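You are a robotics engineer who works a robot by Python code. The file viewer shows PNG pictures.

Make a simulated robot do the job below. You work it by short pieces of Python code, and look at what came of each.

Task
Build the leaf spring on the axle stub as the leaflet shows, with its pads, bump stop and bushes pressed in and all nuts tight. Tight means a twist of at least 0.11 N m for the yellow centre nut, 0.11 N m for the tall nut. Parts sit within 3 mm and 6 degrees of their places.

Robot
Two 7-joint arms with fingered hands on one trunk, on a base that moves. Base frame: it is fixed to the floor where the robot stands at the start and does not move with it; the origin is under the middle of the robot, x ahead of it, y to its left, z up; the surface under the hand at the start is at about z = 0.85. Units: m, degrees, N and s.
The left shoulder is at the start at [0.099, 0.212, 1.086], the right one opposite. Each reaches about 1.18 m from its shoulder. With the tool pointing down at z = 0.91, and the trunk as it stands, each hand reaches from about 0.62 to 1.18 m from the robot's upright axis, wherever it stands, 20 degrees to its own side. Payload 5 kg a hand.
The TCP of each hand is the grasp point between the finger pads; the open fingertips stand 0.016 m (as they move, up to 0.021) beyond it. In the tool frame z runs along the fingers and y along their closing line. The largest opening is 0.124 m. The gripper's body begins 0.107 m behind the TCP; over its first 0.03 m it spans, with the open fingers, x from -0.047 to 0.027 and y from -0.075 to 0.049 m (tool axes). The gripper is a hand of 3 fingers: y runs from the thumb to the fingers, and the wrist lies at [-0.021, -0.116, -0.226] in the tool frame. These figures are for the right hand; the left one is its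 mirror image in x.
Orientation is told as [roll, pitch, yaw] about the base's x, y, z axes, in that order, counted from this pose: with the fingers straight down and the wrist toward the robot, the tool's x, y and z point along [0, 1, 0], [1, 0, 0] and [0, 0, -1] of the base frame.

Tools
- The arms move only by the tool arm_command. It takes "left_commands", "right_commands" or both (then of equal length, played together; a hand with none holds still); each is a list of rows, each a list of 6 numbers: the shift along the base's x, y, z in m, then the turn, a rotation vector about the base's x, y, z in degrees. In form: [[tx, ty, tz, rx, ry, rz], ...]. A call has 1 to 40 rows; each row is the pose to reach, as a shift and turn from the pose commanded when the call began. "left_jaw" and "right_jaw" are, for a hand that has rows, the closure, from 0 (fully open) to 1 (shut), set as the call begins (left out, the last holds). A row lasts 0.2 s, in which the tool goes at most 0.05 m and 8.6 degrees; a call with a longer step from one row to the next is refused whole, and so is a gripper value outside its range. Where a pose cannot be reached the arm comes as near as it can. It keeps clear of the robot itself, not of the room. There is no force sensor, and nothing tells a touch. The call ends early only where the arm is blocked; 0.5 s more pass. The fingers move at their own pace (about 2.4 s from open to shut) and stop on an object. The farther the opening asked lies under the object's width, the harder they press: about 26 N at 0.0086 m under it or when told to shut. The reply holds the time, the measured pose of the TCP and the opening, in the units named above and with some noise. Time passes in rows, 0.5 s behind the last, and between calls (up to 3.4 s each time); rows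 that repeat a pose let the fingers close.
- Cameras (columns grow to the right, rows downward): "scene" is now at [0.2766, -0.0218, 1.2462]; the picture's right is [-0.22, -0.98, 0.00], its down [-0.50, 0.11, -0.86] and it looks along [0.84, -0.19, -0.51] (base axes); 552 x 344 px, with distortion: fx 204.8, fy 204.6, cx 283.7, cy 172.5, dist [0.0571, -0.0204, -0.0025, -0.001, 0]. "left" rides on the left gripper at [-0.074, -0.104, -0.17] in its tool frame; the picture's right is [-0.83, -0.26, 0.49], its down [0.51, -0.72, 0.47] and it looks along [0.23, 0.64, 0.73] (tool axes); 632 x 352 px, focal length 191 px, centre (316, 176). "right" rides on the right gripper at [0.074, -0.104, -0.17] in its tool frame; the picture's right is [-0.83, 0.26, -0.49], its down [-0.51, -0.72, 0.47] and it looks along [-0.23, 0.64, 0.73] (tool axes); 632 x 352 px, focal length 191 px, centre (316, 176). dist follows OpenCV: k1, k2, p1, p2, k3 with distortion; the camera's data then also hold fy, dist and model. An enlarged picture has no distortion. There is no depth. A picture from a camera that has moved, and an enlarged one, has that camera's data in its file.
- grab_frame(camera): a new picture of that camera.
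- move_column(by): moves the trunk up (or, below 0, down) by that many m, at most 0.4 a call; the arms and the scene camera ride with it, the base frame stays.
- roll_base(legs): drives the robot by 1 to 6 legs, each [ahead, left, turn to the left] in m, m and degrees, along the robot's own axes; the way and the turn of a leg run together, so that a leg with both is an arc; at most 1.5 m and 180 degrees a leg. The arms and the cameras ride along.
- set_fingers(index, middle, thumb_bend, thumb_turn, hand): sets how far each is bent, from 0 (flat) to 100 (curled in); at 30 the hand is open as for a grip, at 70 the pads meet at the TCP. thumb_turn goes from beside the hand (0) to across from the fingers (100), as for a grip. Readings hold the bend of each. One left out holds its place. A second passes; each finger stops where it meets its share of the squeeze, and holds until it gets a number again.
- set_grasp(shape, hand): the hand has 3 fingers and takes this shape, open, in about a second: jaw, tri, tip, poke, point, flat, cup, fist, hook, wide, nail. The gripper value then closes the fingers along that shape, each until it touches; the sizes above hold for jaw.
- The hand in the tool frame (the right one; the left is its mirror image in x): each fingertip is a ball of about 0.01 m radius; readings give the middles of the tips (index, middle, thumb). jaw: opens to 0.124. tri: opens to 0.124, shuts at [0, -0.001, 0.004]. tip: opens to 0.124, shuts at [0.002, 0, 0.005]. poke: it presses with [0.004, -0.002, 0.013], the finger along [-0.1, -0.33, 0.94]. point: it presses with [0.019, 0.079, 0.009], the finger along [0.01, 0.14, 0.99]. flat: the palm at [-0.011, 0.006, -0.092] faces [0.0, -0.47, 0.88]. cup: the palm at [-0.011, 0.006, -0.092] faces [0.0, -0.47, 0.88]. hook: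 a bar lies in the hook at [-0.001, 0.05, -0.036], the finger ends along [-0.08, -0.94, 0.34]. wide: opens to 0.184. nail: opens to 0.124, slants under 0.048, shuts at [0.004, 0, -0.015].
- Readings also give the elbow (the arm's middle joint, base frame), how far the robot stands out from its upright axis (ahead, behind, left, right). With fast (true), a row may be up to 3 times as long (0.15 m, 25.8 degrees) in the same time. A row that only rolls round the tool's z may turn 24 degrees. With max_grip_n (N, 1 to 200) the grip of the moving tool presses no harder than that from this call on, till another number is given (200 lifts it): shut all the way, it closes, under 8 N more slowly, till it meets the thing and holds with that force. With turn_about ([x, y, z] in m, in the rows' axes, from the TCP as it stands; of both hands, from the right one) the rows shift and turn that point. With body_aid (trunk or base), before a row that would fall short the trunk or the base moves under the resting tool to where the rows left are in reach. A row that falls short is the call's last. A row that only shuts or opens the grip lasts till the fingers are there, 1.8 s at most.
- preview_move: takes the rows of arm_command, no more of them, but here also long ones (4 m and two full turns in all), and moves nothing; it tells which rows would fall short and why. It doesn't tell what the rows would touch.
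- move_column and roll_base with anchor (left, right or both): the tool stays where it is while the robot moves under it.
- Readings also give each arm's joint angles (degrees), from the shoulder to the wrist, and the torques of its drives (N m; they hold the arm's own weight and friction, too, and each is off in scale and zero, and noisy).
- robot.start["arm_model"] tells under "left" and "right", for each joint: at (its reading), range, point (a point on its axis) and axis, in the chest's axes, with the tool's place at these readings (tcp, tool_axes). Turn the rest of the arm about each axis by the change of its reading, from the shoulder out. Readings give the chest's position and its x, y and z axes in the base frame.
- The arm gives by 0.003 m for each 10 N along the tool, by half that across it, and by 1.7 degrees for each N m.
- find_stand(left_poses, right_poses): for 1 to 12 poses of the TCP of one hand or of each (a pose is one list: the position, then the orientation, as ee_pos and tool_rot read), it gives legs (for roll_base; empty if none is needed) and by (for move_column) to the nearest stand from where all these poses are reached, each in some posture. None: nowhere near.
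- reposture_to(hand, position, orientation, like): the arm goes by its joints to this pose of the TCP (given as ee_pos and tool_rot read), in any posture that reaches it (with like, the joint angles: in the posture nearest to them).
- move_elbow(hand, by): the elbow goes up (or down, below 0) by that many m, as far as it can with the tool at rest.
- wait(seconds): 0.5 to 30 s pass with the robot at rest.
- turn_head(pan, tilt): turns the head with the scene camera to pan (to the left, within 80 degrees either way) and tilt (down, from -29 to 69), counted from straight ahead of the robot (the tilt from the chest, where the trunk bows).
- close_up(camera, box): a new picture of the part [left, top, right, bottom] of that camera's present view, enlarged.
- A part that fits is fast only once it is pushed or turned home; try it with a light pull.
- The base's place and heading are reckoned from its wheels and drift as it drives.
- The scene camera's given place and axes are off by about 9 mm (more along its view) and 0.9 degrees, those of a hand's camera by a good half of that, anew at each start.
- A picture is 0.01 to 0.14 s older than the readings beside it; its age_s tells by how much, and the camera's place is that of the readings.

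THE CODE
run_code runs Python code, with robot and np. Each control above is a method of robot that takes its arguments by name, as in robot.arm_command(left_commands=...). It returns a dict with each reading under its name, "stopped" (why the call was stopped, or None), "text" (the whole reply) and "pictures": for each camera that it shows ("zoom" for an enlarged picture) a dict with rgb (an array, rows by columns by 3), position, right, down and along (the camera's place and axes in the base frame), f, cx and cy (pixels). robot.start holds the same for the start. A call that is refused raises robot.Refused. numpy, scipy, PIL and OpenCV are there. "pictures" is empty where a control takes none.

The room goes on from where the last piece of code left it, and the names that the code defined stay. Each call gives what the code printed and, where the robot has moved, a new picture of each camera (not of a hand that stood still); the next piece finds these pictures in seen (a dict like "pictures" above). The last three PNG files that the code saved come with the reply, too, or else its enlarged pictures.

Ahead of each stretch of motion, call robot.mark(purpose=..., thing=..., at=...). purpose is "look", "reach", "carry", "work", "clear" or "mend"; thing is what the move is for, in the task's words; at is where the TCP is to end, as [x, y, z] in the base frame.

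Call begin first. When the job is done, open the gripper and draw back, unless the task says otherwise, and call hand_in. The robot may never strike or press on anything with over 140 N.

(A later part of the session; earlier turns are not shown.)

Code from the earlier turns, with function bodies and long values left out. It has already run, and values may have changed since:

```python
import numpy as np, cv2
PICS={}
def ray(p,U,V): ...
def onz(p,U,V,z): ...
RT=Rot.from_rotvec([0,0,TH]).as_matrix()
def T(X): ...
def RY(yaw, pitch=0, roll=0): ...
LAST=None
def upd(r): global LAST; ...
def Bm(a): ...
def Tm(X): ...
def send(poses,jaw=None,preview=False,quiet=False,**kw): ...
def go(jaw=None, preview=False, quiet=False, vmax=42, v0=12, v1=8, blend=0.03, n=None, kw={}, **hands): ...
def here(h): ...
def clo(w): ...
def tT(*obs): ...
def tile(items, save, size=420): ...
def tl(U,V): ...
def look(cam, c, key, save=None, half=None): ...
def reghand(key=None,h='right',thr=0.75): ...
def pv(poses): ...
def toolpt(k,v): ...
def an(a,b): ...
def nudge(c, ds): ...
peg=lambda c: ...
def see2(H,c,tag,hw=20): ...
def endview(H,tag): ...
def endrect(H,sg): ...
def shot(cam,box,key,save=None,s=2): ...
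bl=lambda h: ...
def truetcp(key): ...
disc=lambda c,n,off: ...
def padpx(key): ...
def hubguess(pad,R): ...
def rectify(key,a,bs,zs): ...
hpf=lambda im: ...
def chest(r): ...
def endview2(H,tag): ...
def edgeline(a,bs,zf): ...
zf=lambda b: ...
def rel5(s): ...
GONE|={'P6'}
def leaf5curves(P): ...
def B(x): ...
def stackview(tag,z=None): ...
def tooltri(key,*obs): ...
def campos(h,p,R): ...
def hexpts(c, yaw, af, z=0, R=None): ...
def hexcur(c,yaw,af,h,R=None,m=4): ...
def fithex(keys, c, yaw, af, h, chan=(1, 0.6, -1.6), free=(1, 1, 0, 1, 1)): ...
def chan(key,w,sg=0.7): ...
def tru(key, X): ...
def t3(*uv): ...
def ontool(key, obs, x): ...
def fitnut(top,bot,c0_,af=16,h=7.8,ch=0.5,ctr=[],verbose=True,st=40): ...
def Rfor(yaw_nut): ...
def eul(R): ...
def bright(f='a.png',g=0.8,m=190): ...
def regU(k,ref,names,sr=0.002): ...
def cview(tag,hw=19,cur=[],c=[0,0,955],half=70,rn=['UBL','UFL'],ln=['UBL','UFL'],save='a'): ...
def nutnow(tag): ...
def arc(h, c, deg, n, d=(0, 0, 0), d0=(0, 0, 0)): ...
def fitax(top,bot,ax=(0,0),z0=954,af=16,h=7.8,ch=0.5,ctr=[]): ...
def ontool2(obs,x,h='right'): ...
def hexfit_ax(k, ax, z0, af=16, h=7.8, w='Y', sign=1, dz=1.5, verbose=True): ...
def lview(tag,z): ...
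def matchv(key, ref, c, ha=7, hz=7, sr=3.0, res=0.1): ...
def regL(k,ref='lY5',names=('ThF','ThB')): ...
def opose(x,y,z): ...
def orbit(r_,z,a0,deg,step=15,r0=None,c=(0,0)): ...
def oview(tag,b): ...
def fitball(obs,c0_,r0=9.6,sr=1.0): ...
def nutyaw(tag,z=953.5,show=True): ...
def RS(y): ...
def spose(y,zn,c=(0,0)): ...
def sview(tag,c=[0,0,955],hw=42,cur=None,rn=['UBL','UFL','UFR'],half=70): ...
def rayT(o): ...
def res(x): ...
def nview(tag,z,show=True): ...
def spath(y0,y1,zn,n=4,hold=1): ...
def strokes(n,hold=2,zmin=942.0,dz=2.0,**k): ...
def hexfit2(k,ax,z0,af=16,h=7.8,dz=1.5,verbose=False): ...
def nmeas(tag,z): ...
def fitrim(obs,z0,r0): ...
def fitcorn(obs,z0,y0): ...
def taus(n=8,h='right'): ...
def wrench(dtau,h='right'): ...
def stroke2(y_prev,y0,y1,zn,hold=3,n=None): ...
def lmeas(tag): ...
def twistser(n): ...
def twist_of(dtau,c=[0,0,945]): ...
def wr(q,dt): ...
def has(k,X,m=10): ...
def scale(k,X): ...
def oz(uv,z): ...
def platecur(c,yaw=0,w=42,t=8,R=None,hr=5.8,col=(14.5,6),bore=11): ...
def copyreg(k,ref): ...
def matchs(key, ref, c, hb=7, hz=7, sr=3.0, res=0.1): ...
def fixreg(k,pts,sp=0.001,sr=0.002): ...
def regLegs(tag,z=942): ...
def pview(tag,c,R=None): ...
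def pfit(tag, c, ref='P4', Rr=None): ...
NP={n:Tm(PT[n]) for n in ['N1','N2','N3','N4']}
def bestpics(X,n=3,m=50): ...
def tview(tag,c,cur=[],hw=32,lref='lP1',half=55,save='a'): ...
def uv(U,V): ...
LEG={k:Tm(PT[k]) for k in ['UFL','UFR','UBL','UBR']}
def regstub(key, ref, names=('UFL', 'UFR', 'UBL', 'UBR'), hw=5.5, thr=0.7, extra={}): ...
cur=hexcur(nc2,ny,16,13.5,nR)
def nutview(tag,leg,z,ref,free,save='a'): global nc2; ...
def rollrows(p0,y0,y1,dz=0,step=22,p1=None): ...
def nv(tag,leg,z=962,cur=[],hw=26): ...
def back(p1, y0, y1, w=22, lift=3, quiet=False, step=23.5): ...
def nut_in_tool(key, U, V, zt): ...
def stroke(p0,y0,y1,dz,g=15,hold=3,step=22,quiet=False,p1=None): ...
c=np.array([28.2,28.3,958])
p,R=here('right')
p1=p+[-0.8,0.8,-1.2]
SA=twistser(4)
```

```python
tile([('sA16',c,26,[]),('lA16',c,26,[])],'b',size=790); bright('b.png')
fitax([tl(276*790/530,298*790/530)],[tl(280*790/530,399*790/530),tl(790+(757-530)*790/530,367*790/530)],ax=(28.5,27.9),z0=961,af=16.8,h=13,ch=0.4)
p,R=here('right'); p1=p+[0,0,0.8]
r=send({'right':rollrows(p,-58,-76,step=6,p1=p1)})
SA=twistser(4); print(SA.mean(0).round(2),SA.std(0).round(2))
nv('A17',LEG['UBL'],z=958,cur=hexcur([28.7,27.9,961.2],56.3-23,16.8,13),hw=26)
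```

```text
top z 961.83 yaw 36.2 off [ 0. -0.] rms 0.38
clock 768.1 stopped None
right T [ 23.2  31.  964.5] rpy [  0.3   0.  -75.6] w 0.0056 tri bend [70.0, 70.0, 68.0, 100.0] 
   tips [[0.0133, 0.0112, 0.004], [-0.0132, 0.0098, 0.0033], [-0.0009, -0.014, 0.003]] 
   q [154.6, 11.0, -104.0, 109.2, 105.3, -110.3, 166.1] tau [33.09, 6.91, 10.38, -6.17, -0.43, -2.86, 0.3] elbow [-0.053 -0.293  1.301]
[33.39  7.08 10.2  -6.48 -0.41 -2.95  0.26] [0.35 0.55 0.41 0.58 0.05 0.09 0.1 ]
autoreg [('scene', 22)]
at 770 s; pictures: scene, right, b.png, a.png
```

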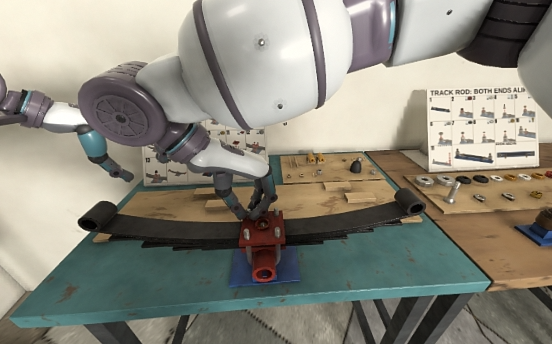

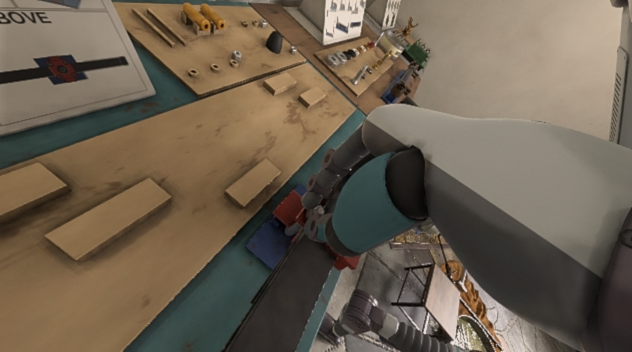

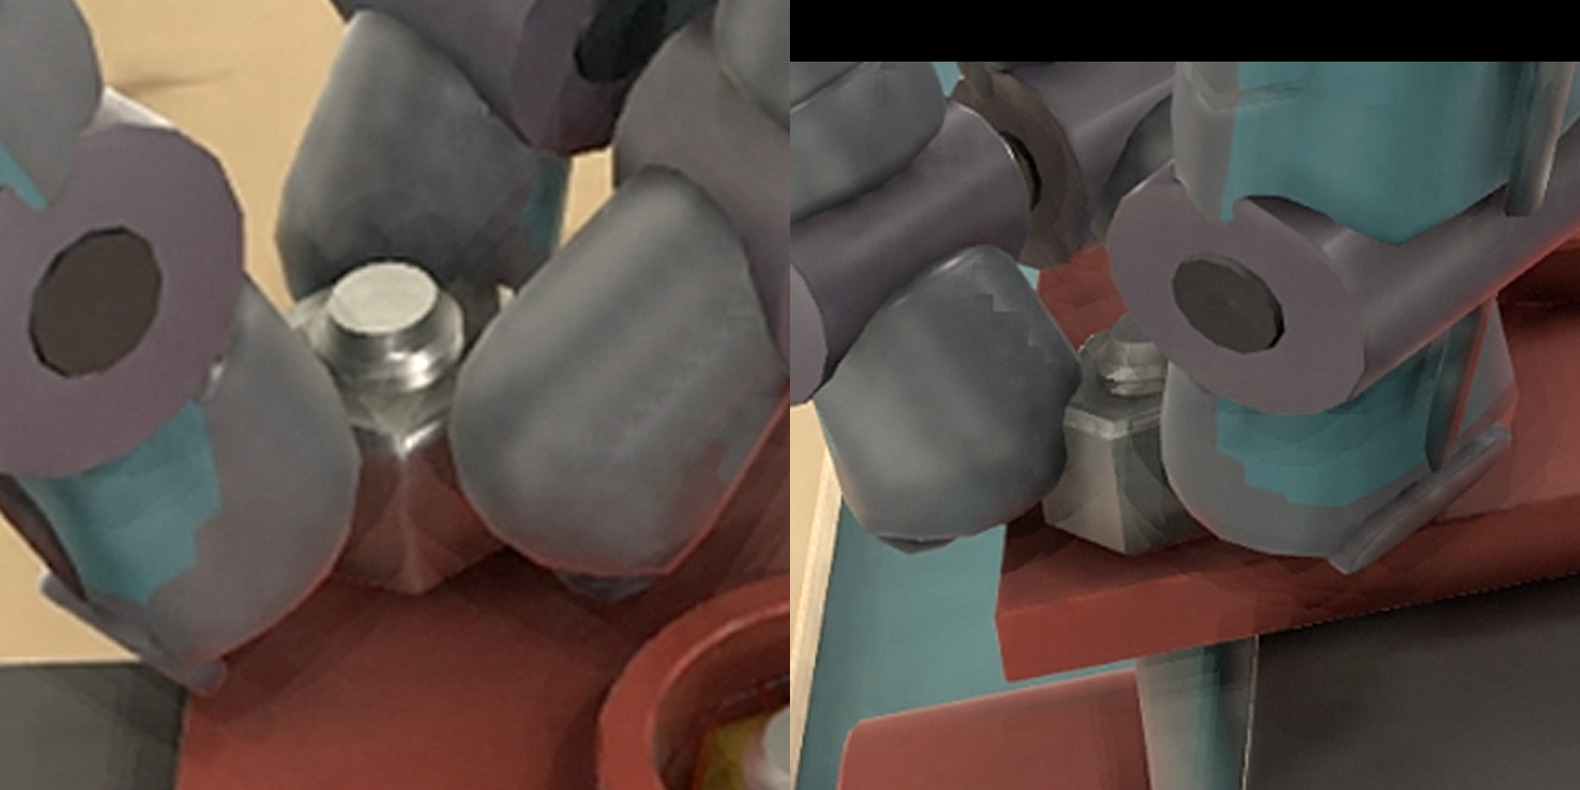

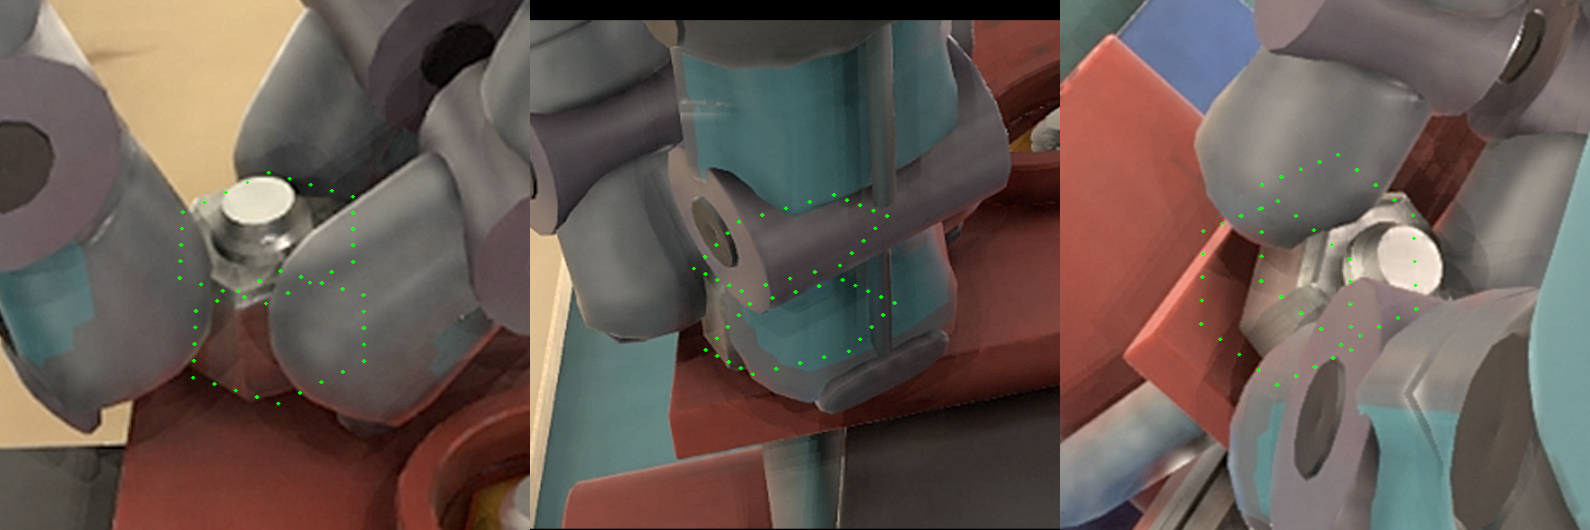

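```python
p,R=here('right')
r=send({'right':[(Bm(p+[0,0,1]),R),(Bm(p+[0,0,2]),R)]},{'right':clo(22)})
SB=twistser(4); print(SB.mean(0).round(2),SB.std(0).round(2))
print(twist_of(SA-SB.mean(0)))
nv('A18',LEG['UBL'],z=958,cur=hexcur([28.7,27.9,961.2],18,16.8,13),hw=26)
```

```text
clock 771.2 stopped None
right T [ 24.9  29.7 967.9] rpy [  0.4  -0.1 -75.9] w 0.0193 tri bend [65.0, 66.0, 64.0, 100.0] 
   tips [[0.0137, 0.0186, 0.0044], [-0.0127, 0.0175, 0.0037], [-0.0009, -0.02, 0.0032]] 
   q [154.7, 11.1, -104.0, 109.3, 105.5, -110.4, 166.3] tau [34.61, 4.43, 13.55, -7.04, -0.39, -1.52, 0.08] elbow [-0.052 -0.294  1.295]
[34.29  3.19 13.35 -6.79 -0.49 -1.49  0.11] [0.17 0.26 0.4  0.35 0.06 0.05 0.06]
(array([-0.05,  0.04, -0.23, -0.2 ]), array([[-0.7, -5.3,  2.4],
       [-0.4, -4.8,  2.2],
       [-0.6, -5.4,  2.4],
       [-0.3, -5.7,  2.7]]))
autoreg [('scene', 21)]
at 773 s; pictures: scene, right, a.png
```

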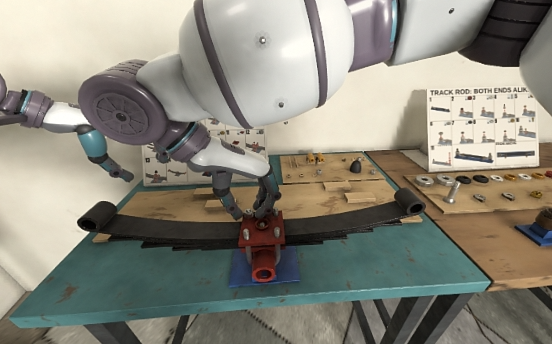

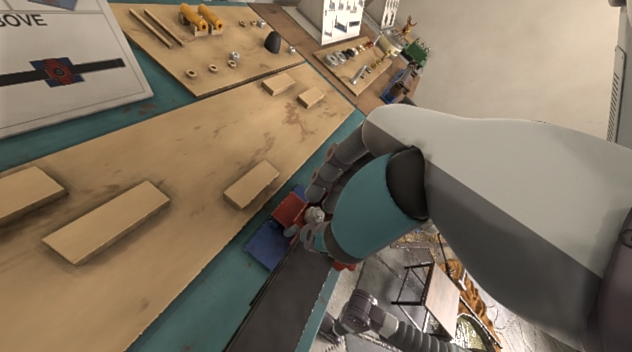

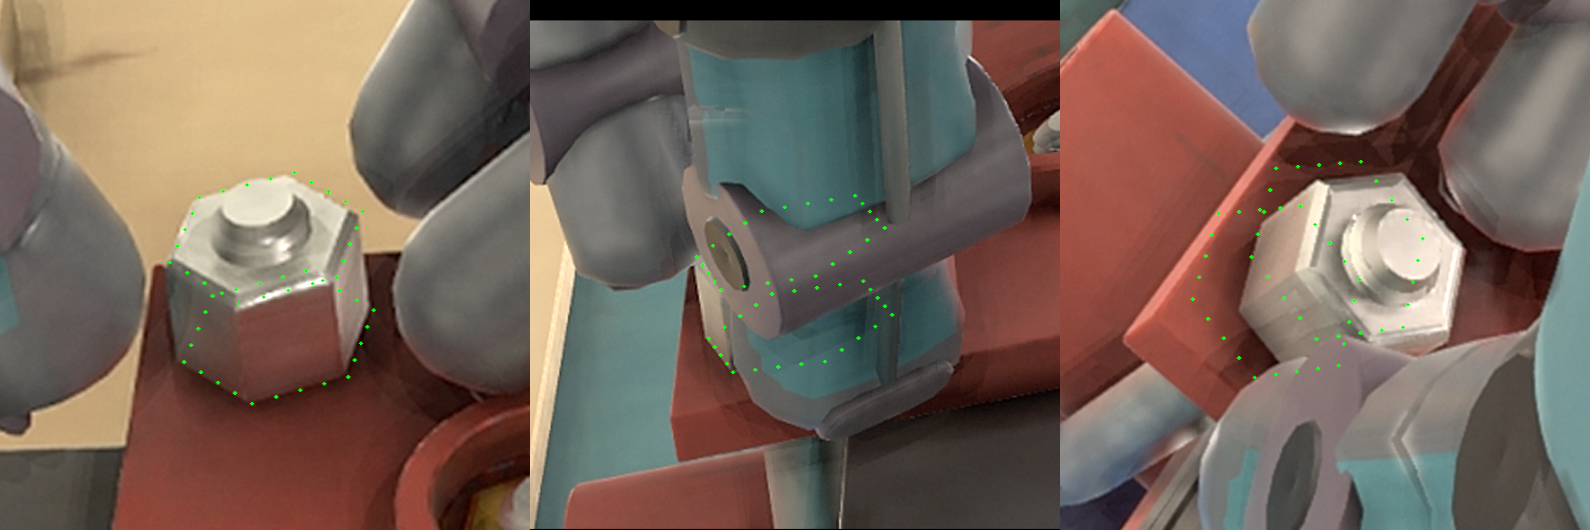

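```python
pd=np.array([25.0,28.2,964.4])
p,R=here('right')
send({'right':[(Bm(p+[0,0,1]),RY(-56)),(Bm(p+[0,0,1]),RY(-34)),(Bm(pd+[0,0,1]),RY(-12)),(Bm(pd),RY(-12))]},quiet=True,fast=True)
r=stroke(pd,-12,-72,0,g=200,hold=3,step=10,p1=[24.5,28.2,964.2])
SA=twistser(4); print(SA.mean(0).round(2),SA.std(0).round(2))
nv('A19',LEG['UBL'],z=958,cur=hexcur([28.7,27.9,961.0],18,16.8,13),hw=26)
```

```text
clock 777.2 stopped None
right T [ 25.8  31.7 966.4] rpy [  0.3  -0.2 -71.6] w 0.0037 tri bend [70.0, 68.0, 68.0, 100.0] 
   tips [[0.0121, 0.0078, 0.0051], [-0.0129, 0.0129, 0.0048], [-0.0062, -0.0139, 0.0033]] 
   q [156.0, 11.1, -104.9, 110.3, 103.9, -108.5, 162.4] tau [32.67, 6.06, 11.11, -4.94, 1.25, -3.37, -0.12] elbow [-0.059 -0.295  1.305]
[33.38  6.57 10.93 -5.64  0.15 -3.22  0.33] [0.08 0.22 0.27 1.54 0.75 0.34 0.11]
autoreg [('scene', 23)]
at 779 s; pictures: scene, right, a.png
```

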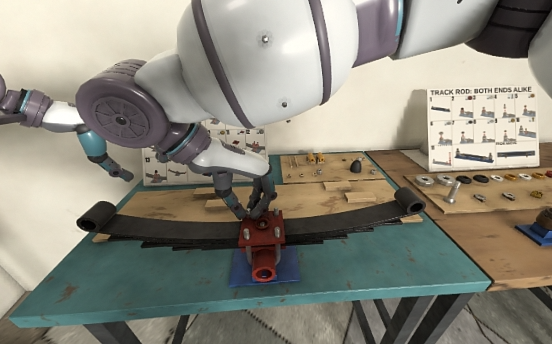

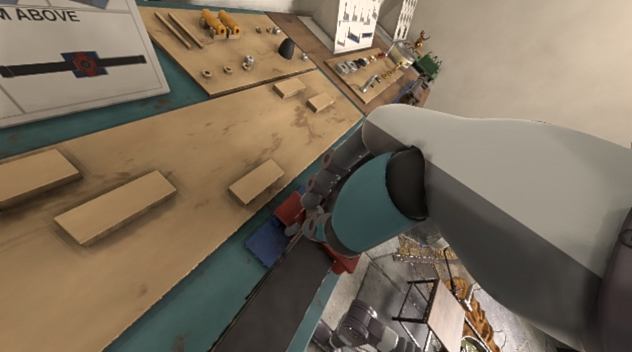

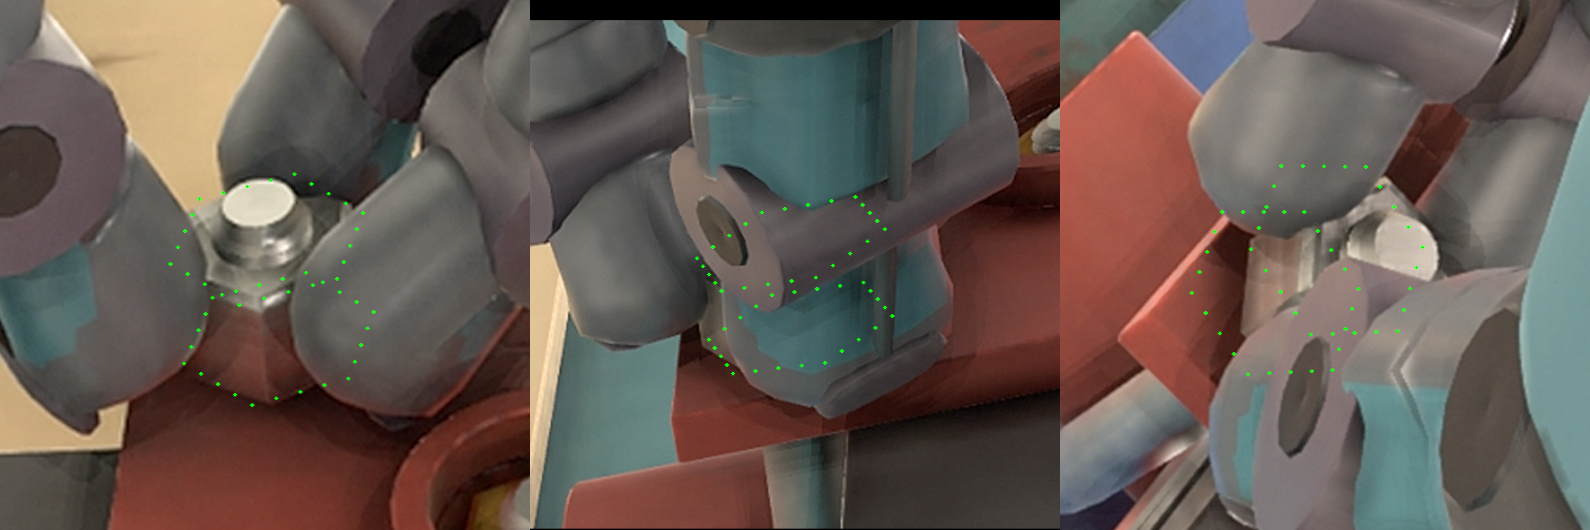

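```python
print(SA.round(2)); print(LAST['right_fingertips'], Tm(np.array(LAST['right_ee_pos'])))
p,R=here('right')
r=send({'right':rollrows(p,-72,-80,step=4,p1=p+[-0.5,0.5,0])})
SA=twistser(4); print(SA.mean(0).round(2),SA.std(0).round(2)); print(LAST['right_fingertips'])
nv('A20',LEG['UBL'],z=958,cur=hexcur([28.7,27.9,961.0],29,16.8,13),hw=26)
```

```text
[[33.28  6.2  10.5  -4.01  1.03 -3.61  0.2 ]
 [33.5   6.74 11.1  -4.19  0.74 -3.48  0.26]
 [33.41  6.76 11.2  -7.15 -0.57 -3.03  0.49]
 [33.35  6.57 10.93 -7.19 -0.62 -2.76  0.38]]
[[0.0131, 0.0102, 0.0031], [-0.0124, 0.0111, 0.0049], [0.0012, -0.0139, 0.0036]] [ 22.4951  31.4217 963.9   ]
clock 779.9 stopped None
right T [ 23.8  30.9 965.5] rpy [ -0.1  -0.1 -79.1] w 0.0029 tri bend [70.0, 68.0, 68.0, 100.0] 
   tips [[0.0141, 0.0097, 0.0041], [-0.0123, 0.0118, 0.0059], [0.0001, -0.0142, 0.004]] 
   q [155.7, 10.2, -105.2, 107.9, 108.0, -109.8, 168.3] tau [33.24, 5.35, 12.31, -6.3, 0.1, -2.31, 0.48] elbow [-0.055 -0.289  1.303]
[33.55  6.41 11.85 -5.76  0.53 -2.68  0.37] [0.55 0.65 0.61 0.54 0.29 0.2  0.05]
[[0.0141, 0.0097, 0.0041], [-0.0123, 0.0118, 0.0059], [0.0001, -0.0142, 0.004]]
autoreg [('scene', 25)]
at 782 s; pictures: scene, right, a.png
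```

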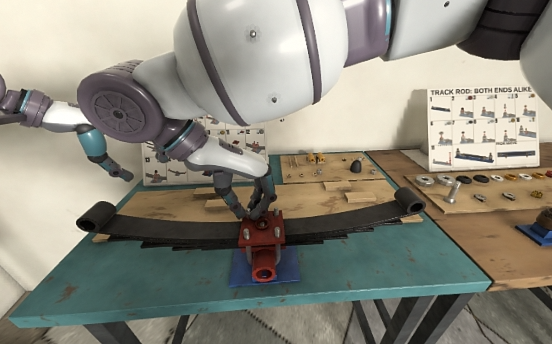

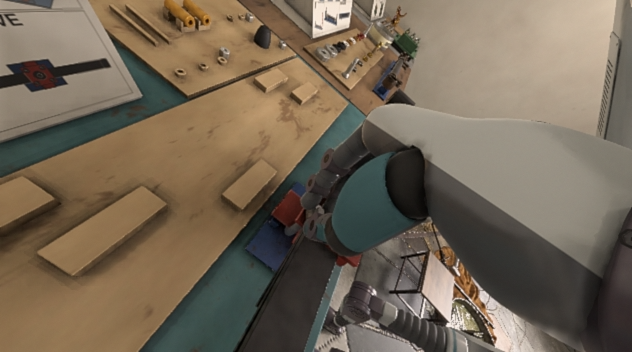

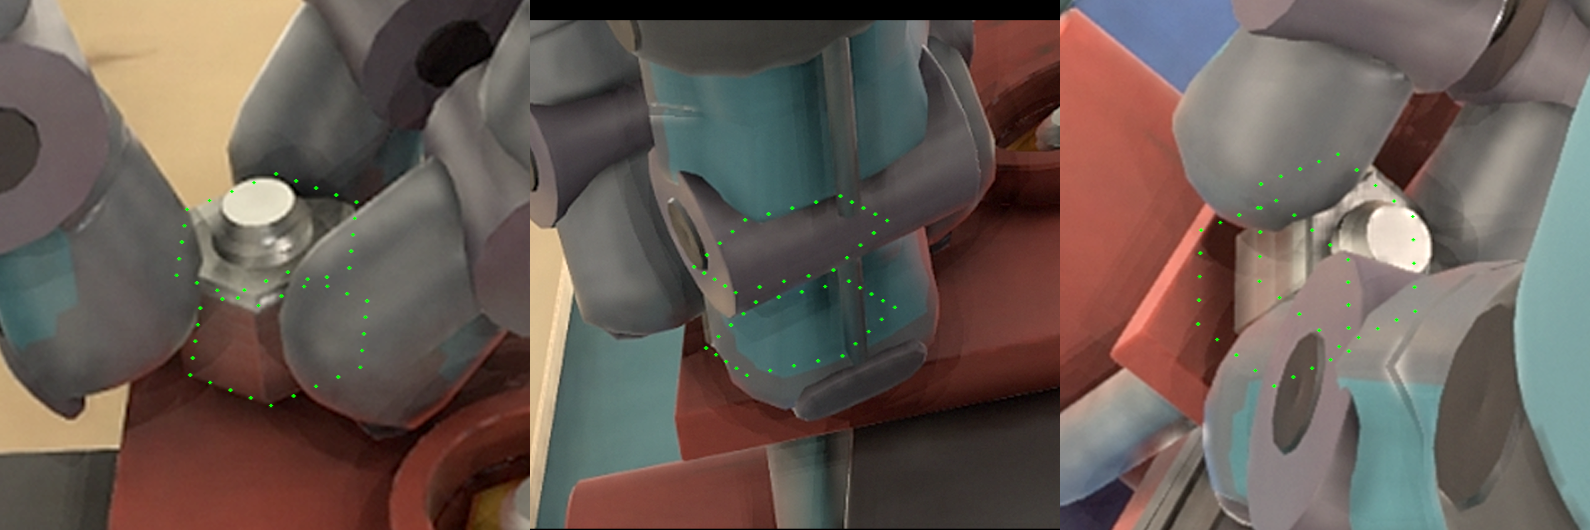

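```python
p,R=here('right')
robot.mark(purpose='clear',thing='tall nut',at=list(Bm(p+[0,0,4])))
r=send({'right':[(Bm(p+[0,0,1]),R),(Bm(p+[0,0,3]),R)]},{'right':clo(28)})
SB=twistser(4); print(SB.mean(0).round(2),SB.std(0).round(2))
print(twist_of(SA-SB.mean(0)))
nv('A21',LEG['UBL'],z=958,cur=hexcur([28.7,27.9,961.0],28,16.8,13),hw=26)
```

```text
clock 782.8 stopped None
right T [ 23.1  31.1 967.5] rpy [  0.2   0.1 -79.8] w 0.0069 tri bend [67.0, 67.0, 68.0, 100.0] 
   tips [[0.0146, 0.0129, 0.005], [-0.0118, 0.013, 0.0053], [-0.0004, -0.0171, 0.0038]] 
   q [155.8, 10.3, -105.1, 107.8, 108.4, -109.9, 168.9] tau [35.02, 4.86, 13.01, -6.89, -0.05, -1.68, 0.19] elbow [-0.056 -0.289  1.301]
[34.67  4.17 13.19 -6.5  -0.17 -1.57  0.09] [0.45 0.64 0.37 0.36 0.19 0.06 0.07]
(array([-0.34, -0.47, -0.45, -0.3 ]), array([[-1.2, -2.9,  1.2],
       [-4.4, -4.8,  1.5],
       [-3.8, -4.7,  1.5],
       [-3.5, -4.6,  1.6]]))
autoreg [('scene', 23)]
at 785 s; pictures: scene, right, a.png
```

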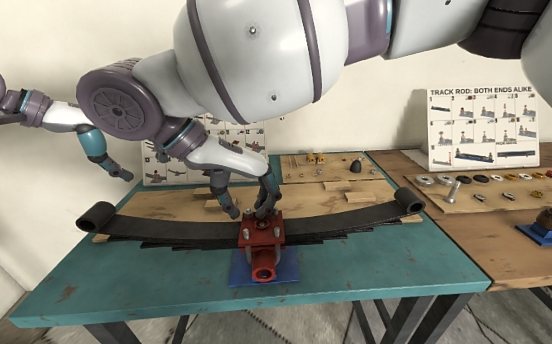

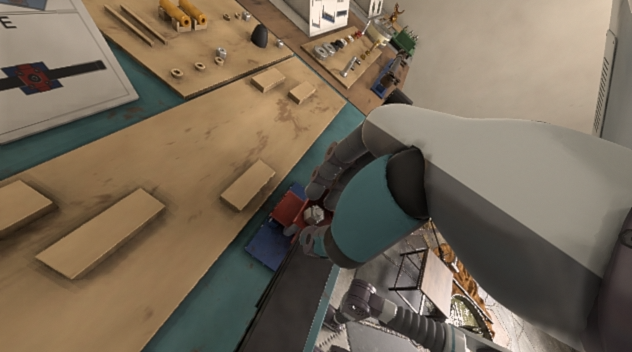

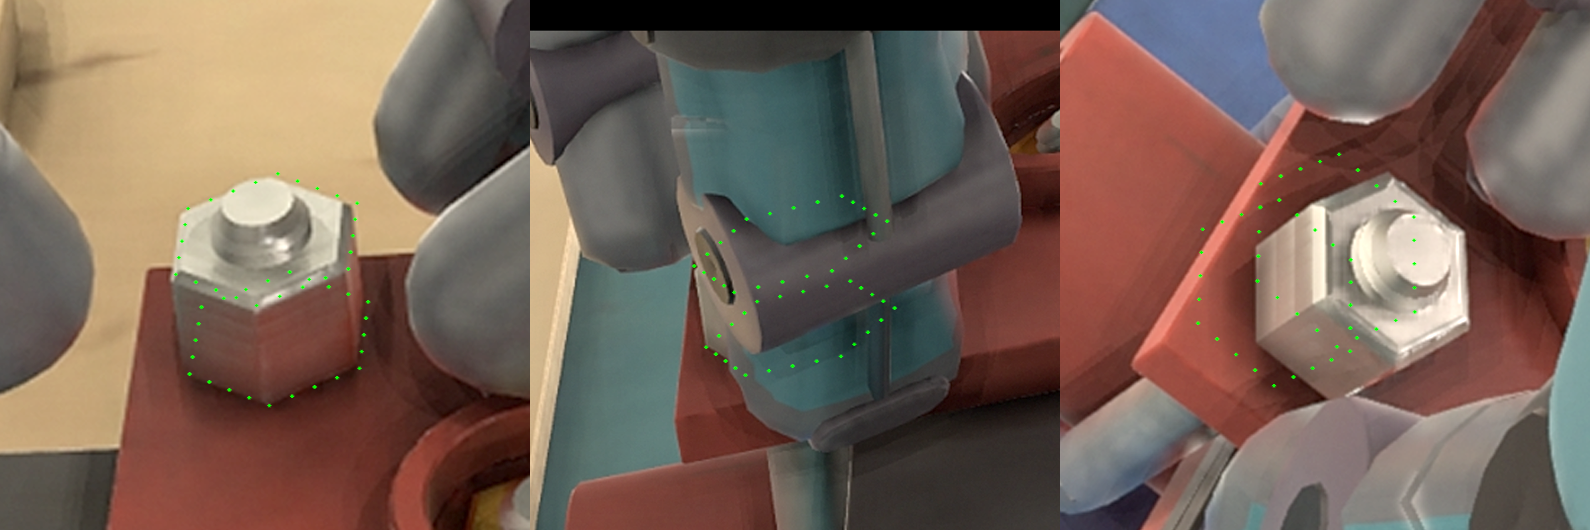

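```python
for n in ['N2','N3','N4']: print(n,bestpics(Bm(NP[n])))
print([k for k in PICS if k.startswith('T') or 'N1' in k])
```

```text
N2 [(1.8, 'l_stub2'), (1.8, 'l_stub'), (1.8, 'l1_stub')]
N3 [(1.8, 'l_stub2'), (1.8, 'l_stub'), (1.8, 'l1_stub')]
N4 [(1.8, 'l_stub2'), (1.8, 'l_stub'), (1.8, 'l1_stub')]
['T1', 'T2', 'T3', 'T4', 'T5', 'T6', 'T7', 'rN1', 'sN1', 'lN1', 'rN1b', 'sN1b', 'lN1b', 'rN1c', 'sN1c', 'lN1c', 'rN1d', 'sN1d', 'lN1d']
at 785 s; pictures: none, as the robot has not moved
```

```python
for n in ['N2','N3','N4']: print(n,bestpics(NP[n],6))
tile([(bestpics(NP[n],1)[0][1],NP[n],30,hexcur(NP[n]-[0,0,1],0,17,13)) for n in ['N2','N3','N4']],'a',size=530); bright('a.png')
```

```text
N2 [(10.2, 'r21_raw'), (10.1, 'r21'), (9.4, 'r22_raw'), (9.4, 'r22'), (8.4, 'r32_raw'), (8.4, 'r32')]
N3 [(7.5, 'T7'), (6.0, 'l_tray2'), (5.5, 'T2'), (4.0, 'wright276.9'), (3.9, 's21'), (3.8, 's22')]
N4 [(6.2, 'T7'), (3.8, 'l20'), (3.4, 's7'), (3.4, 's6'), (3.4, 's4'), (3.3, 'lTr0')]
at 785 s; pictures: a.png
```

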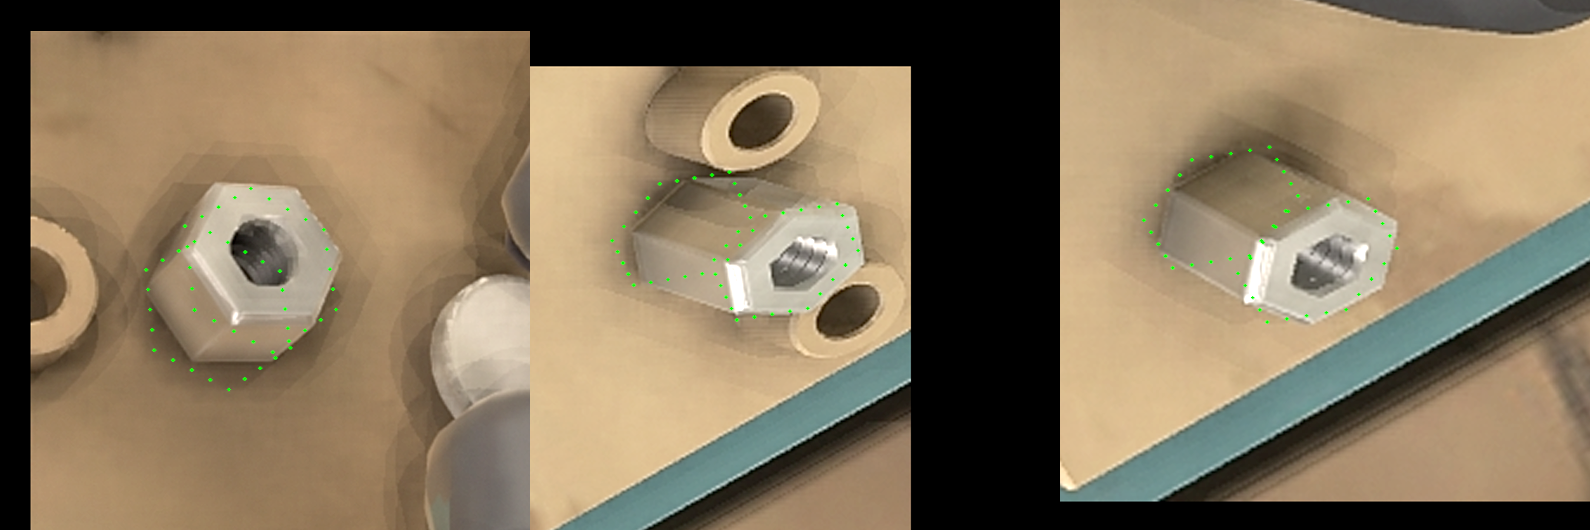

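```python
def yawtop(pts,z):
    P_=np.array([onz(*tl(U,V),z/1000) if False else (lambda C,d:(lambda C2,d2:C2+d2*(z-C2[2])/d2[2])(Tm(C),d@RT))(*ray(*tl(U,V))) for U,V in pts])[:,:2]
    c_=P_.mean(0); a=np.arctan2(*(P_-c_).T[::-1]); y=(np.degrees(np.angle(np.exp(6j*a).mean()))/6-30)%60
    return c_.round(1),round(y,1),np.linalg.norm(P_-c_,axis=1).mean().round(1)
print(yawtop([(219,184),(297,188),(341,253),(312,320),(235,320),(187,251)],870))
print(yawtop([(733,264),(790,210),(857,207),(863,262),(803,318),(740,312)],870))
print(yawtop([(1264,243),(1338,200),(1396,222),(1383,285),(1312,323),(1251,302)],870))
```

```text
(array([ 338.3, -196.9]), np.float64(29.4), np.float64(9.4))
(array([ 422.3, -381.2]), np.float64(49.1), np.float64(9.7))
(array([ 317.9, -390. ]), np.float64(29.1), np.float64(9.4))
at 785 s; pictures: none, as the robot has not moved
```

```python
robot.mark(purpose='reach',thing='tall nut',at=list(Bm([335,-197,873])))
p,R=here('right')
wps=[(p+[0,0,26],RY(-76)),(np.array([90,-15,1012]),RY(-58)),(np.array([300,-178,945]),RY(-3)),(np.array([334,-195.4,908]),RY(3)),(np.array([334,-195.4,890]),RY(3))]
go(right=wps,preview=True)
r=go(right=wps,jaw={'right':clo(29)},vmax=42,v0=10,v1=7)
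reghand()
c=NP['N2']+[0.5,0,-1]
tview('N2a',c,hexcur(c,29.4,17,13),hw=42)
```

```text
16 rows: every row is in reach
right fingertips at the last pose, as now bent (base frame): [[0.922, -0.303, 0.886], [0.914, -0.327, 0.886], [0.872, -0.298, 0.888]]
clock 789.1 stopped None
right T [ 333.1 -194.8  889.8] rpy [0.  0.3 3.1] w 0.0292 tri bend [61.0, 61.0, 60.0, 100.0] 
   tips [[0.0135, 0.0241, 0.0049], [-0.0118, 0.0238, 0.0059], [0.0004, -0.0248, 0.0027]] 
   q [141.8, 40.3, -108.5, 90.5, 72.3, -57.1, 54.6] tau [40.98, -3.24, 17.19, -3.05, -0.62, 0.81, 0.02] elbow [-0.105 -0.52   1.174]
hand reg 5 pts, res 1.4 true TCP [ 335.2 -194.4  890.7] read [ 334.  -195.   891.3] cmd [ 334.  -195.4  890. ]
at 789 s; pictures: scene, right, a.png
```

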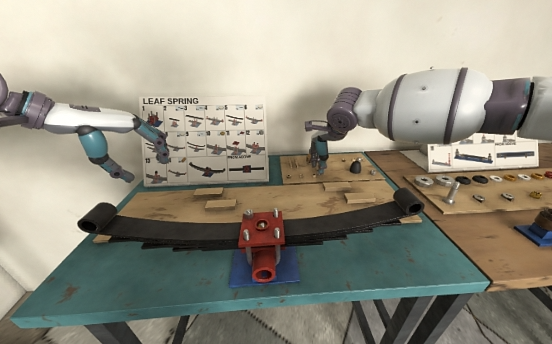

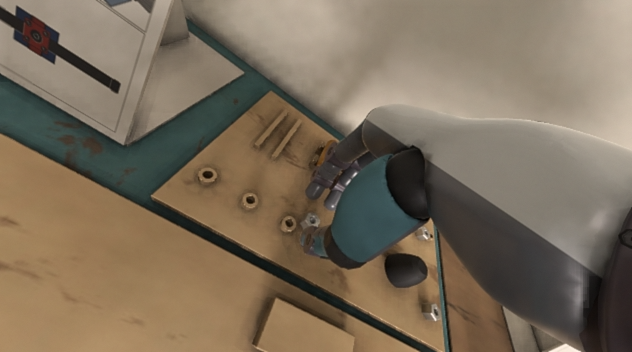

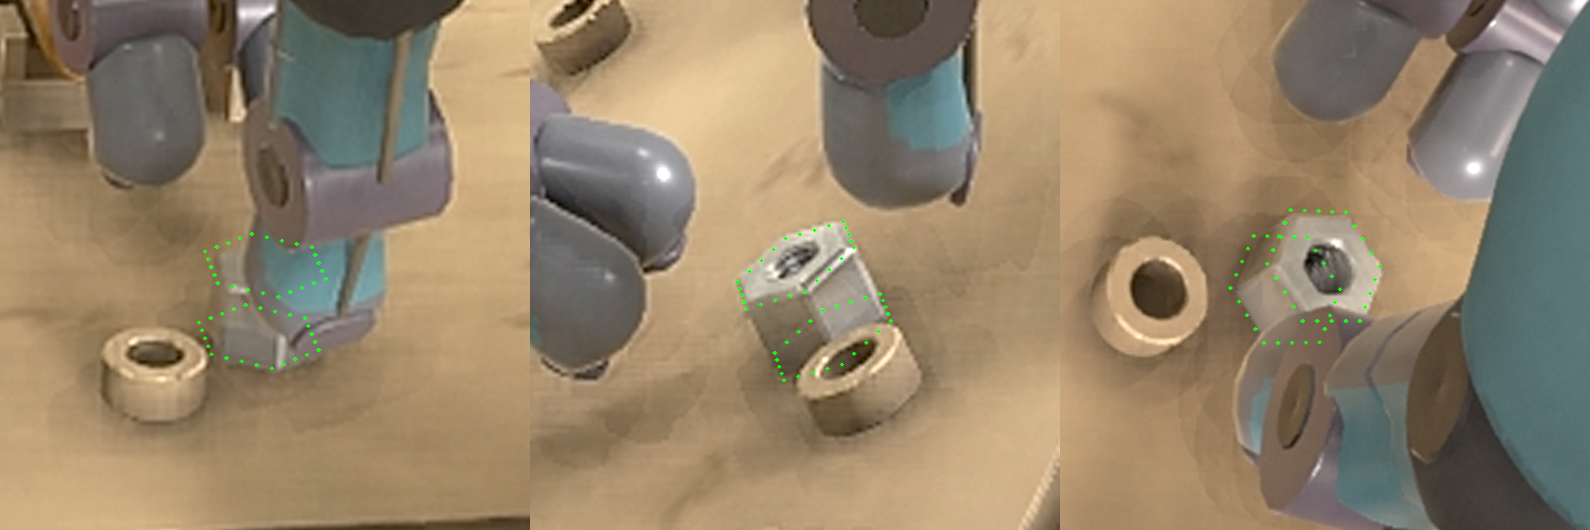

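```python
p,R=here('right'); q=p+[0,-2.2,0]
r=send({'right':[(Bm([q[0],q[1],z]),R) for z in (885,879,875.5,874.0)]})
reghand()
tview('N2b',c,hexcur(c,29.4,17,13),hw=36)
```

```text
clock 790.2 stopped None
right T [ 333.3 -197.2  875.7] rpy [0.  0.3 3.1] w 0.0291 tri bend [61.0, 61.0, 60.0, 100.0] 
   tips [[0.0135, 0.0241, 0.0049], [-0.0118, 0.0238, 0.0059], [0.0004, -0.0248, 0.0027]] 
   q [141.1, 40.3, -109.4, 90.6, 71.4, -55.8, 55.3] tau [40.42, -3.76, 16.08, -3.36, -0.56, 0.51, 0.09] elbow [-0.104 -0.518  1.168]
hand reg 5 pts, res 1.0 true TCP [ 335.1 -197.   874.6] read [ 333.9 -198.   874.8] cmd [ 334.  -197.6  874. ]
at 790 s; pictures: scene, right, a.png
```

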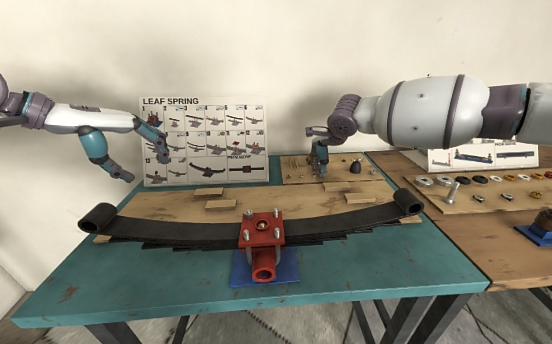

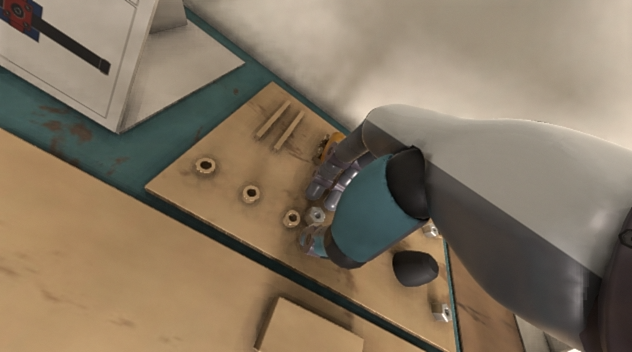

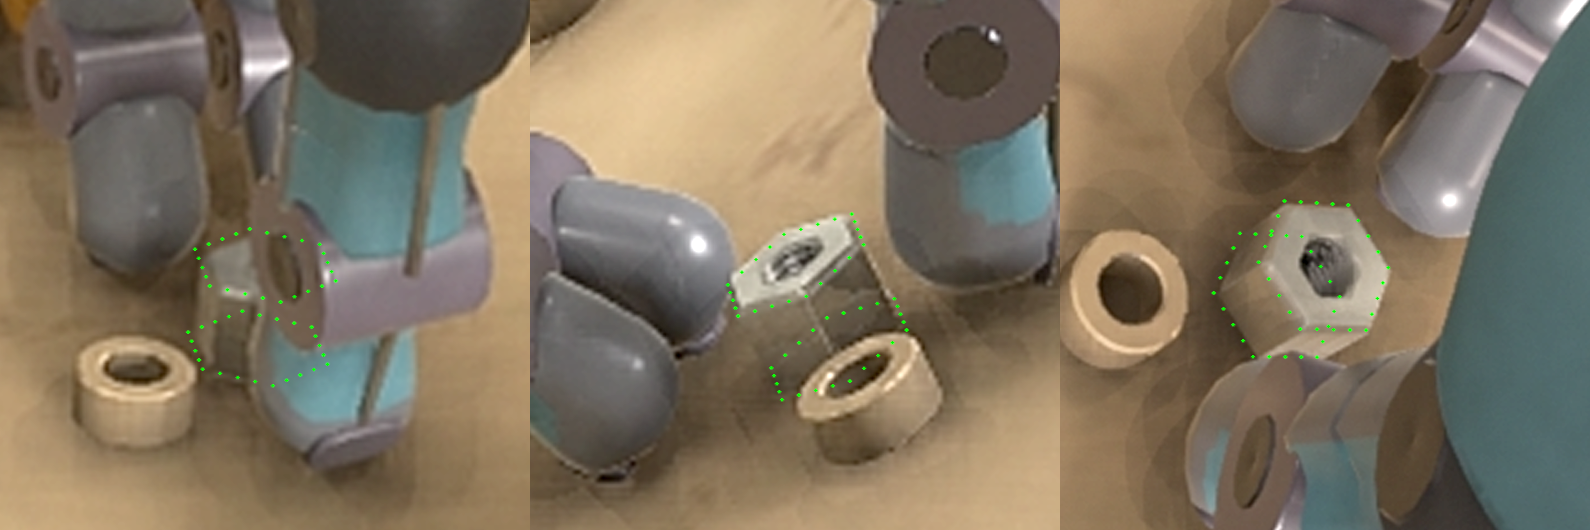

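```python
p,R=here('right'); q=p+[0,0,-1.0]
r=send({'right':[(Bm(q),R)]*4},{'right':1.0},max_grip_n=8)
GONE.add('N2') if isinstance(GONE,set) else GONE.append('N2')
robot.mark(purpose='carry',thing='tall nut',at=list(Bm([-28,-28.2,970])))
r=send({'right':[(Bm(q+[0,0,z]),R) for z in (5,13,26,42)]})
c2=c+[-1,0,41]
tview('N2d',c2-[0,0,5],hexcur(c2,35,17,13),hw=32)
```

```text
clock 791.4 stopped None
right T [ 333.9 -197.   875.1] rpy [0.1 0.2 3.1] w 0.0068 tri bend [68.0, 68.0, 65.0, 100.0] 
   tips [[0.0139, 0.0098, 0.0061], [-0.0117, 0.0118, 0.0053], [-0.0008, -0.0197, 0.0038]] 
   q [141.0, 40.3, -109.4, 90.5, 71.2, -55.8, 55.4] tau [36.59, -3.27, 14.55, -2.45, -0.22, 0.28, 0.08] elbow [-0.101 -0.518  1.166]
clock 792.7 stopped None
right T [ 333.7 -196.1  914.7] rpy [0.1 0.  3.1] w 0.0077 tri bend [70.0, 70.0, 66.0, 100.0] 
   tips [[0.0131, 0.0091, 0.0045], [-0.013, 0.0095, 0.004], [0.0, -0.0141, 0.0027]] 
   q [144.5, 40.3, -109.0, 90.4, 74.7, -57.8, 53.4] tau [41.59, -4.93, 17.64, -4.54, -0.56, 0.61, -0.02] elbow [-0.11  -0.518  1.187]
at 793 s; pictures: scene, right, a.png
```

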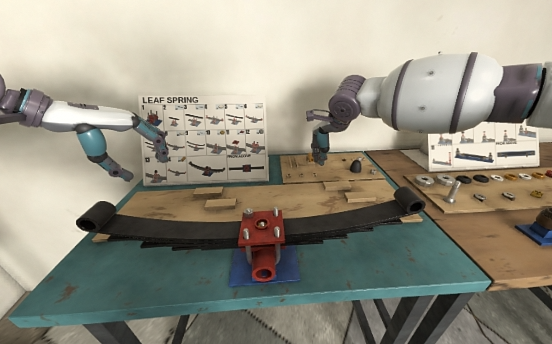

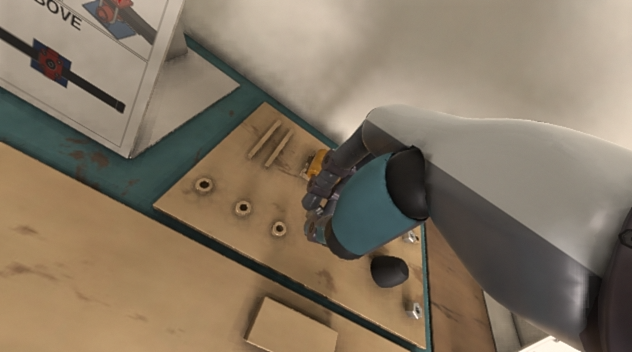

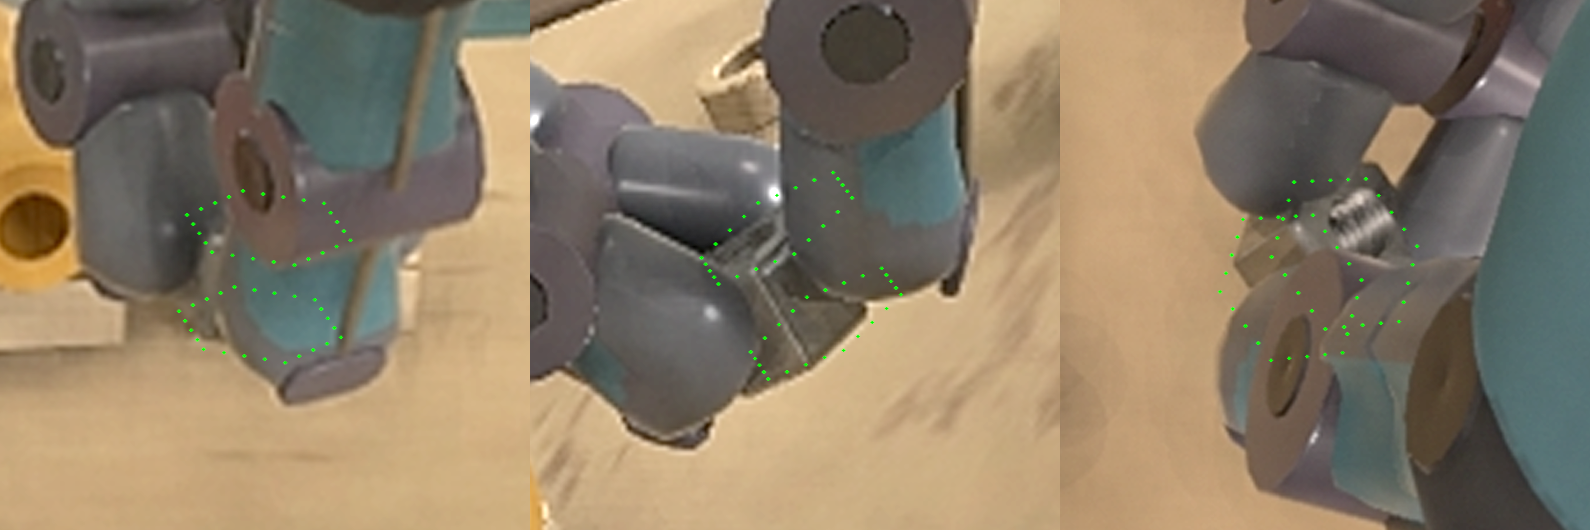

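```python
look('right',c2-[0,0,5],'rN2e',half=29); look('left',c2-[0,0,5],'lN2e',half=16); copyreg('lN2e','lP1')
tile([('lN2e',c2-[0,0,5],22,[]),('rN2e',c2-[0,0,5],22,[])],'a',size=790); bright('a.png')
print(upd(robot.wait(seconds=0.5))['right_fingertips'])
```

```text
[[0.0131, 0.0091, 0.0045], [-0.013, 0.0095, 0.004], [0.0, -0.0141, 0.0027]]
at 793 s; pictures: scene, a.png
```

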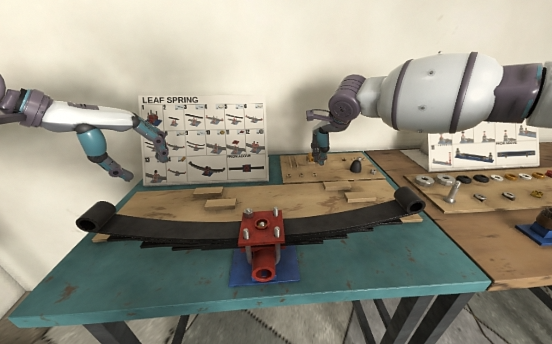

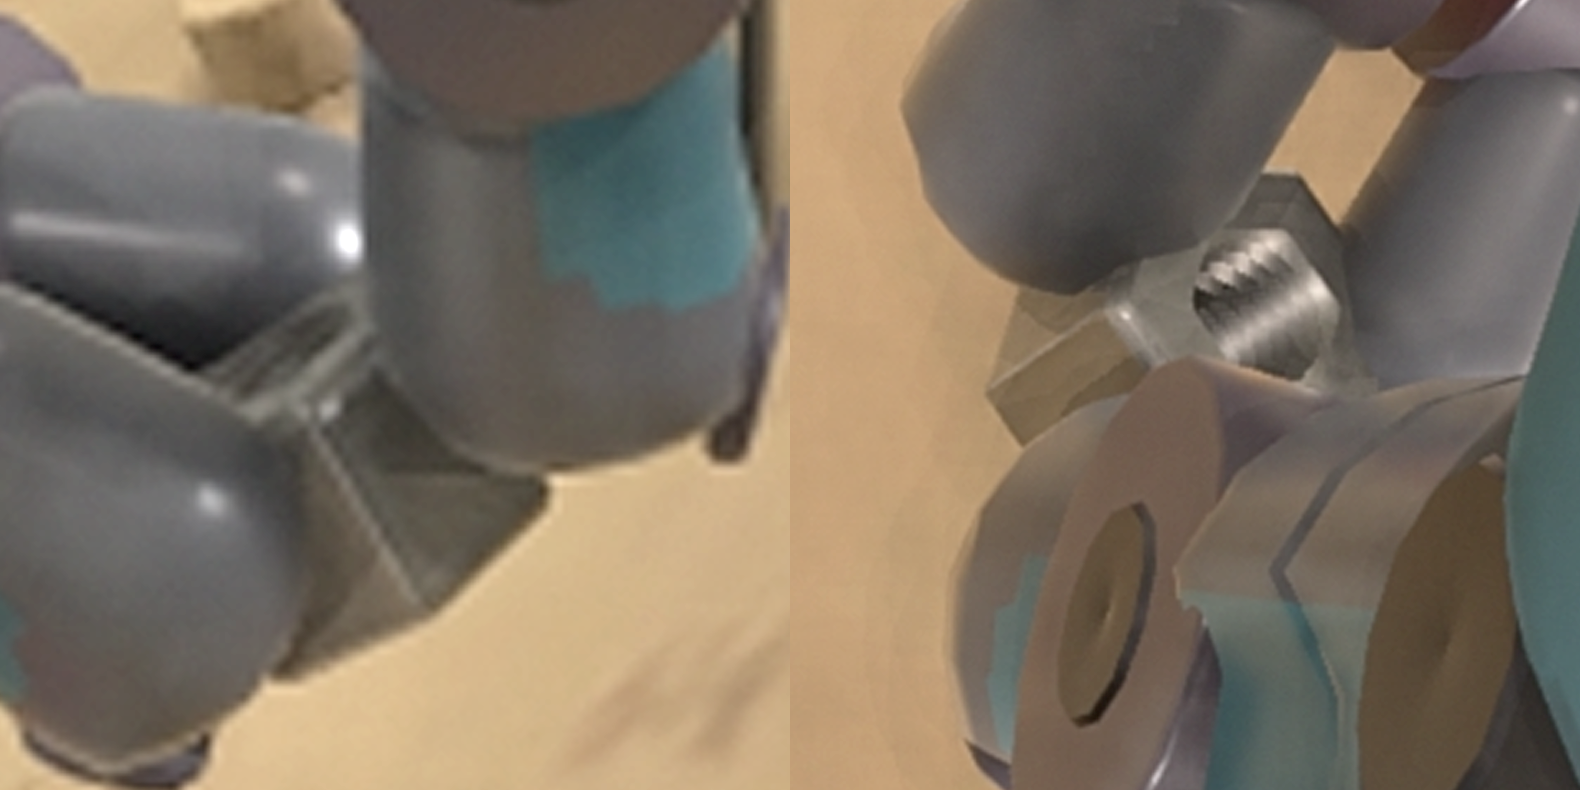

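```python
reghand()
top=[tl(318,418),tl(1112,315),tl(1298,176)]
bot=[tl(430,611),tl(548,490),tl(285,680),tl(988,393)]
ctr=[tl(1268,303),tl(290,362)]
nc,ny,nR=fitnut(top,bot,c2,af=17,h=13,ch=0.5,ctr=ctr,st=200)
print('nut top in tool',tru('rN2e',Bm(nc)),'axis in tool',(RT@nR[:,2])@PICS['rN2e']['tcp'][1])
cur=hexcur(nc,ny,16.6,13,nR)
tile([('lN2e',c2-[0,0,5],22,cur),('rN2e',c2-[0,0,5],22,cur)],'a',size=790); bright('a.png')
```

```text
hand reg 4 pts, res 0.7 true TCP [ 335.7 -196.   915.1] read [ 334. -197.  915.] cmd [ 334.  -197.6  915. ]
nut [ 340.9 -198.4  909.3] yaw 32.5 tilt about a,b [2.2 4.5] rms 0.34
Traceback (most recent call last):
  File "code374", line 6, in <module>
    print('nut top in tool',tru('rN2e',Bm(nc)),'axis in tool',(RT@nR[:,2])@PICS['rN2e']['tcp'][1])
                            ~~~^^^^^^^^^^^^^^^
  File "code246", line 3, in tru
    t=Bm(truetcp(key)); return ((X-t)@PICS[key]['tcp'][1]*1000).round(1)
         ~~~~~~~^^^^^
  File "code179", line 4, in truetcp
    p=PICS[key]; x=PN[p['pose']]; t,R=p['tcp']; return Tm(t+x[:3]+np.cross(x[3:],t-p['position']))
                   ~~^^^^^^^^^^^
KeyError: 'right@792.7'
at 793 s; pictures: 2362_zoom.png
```

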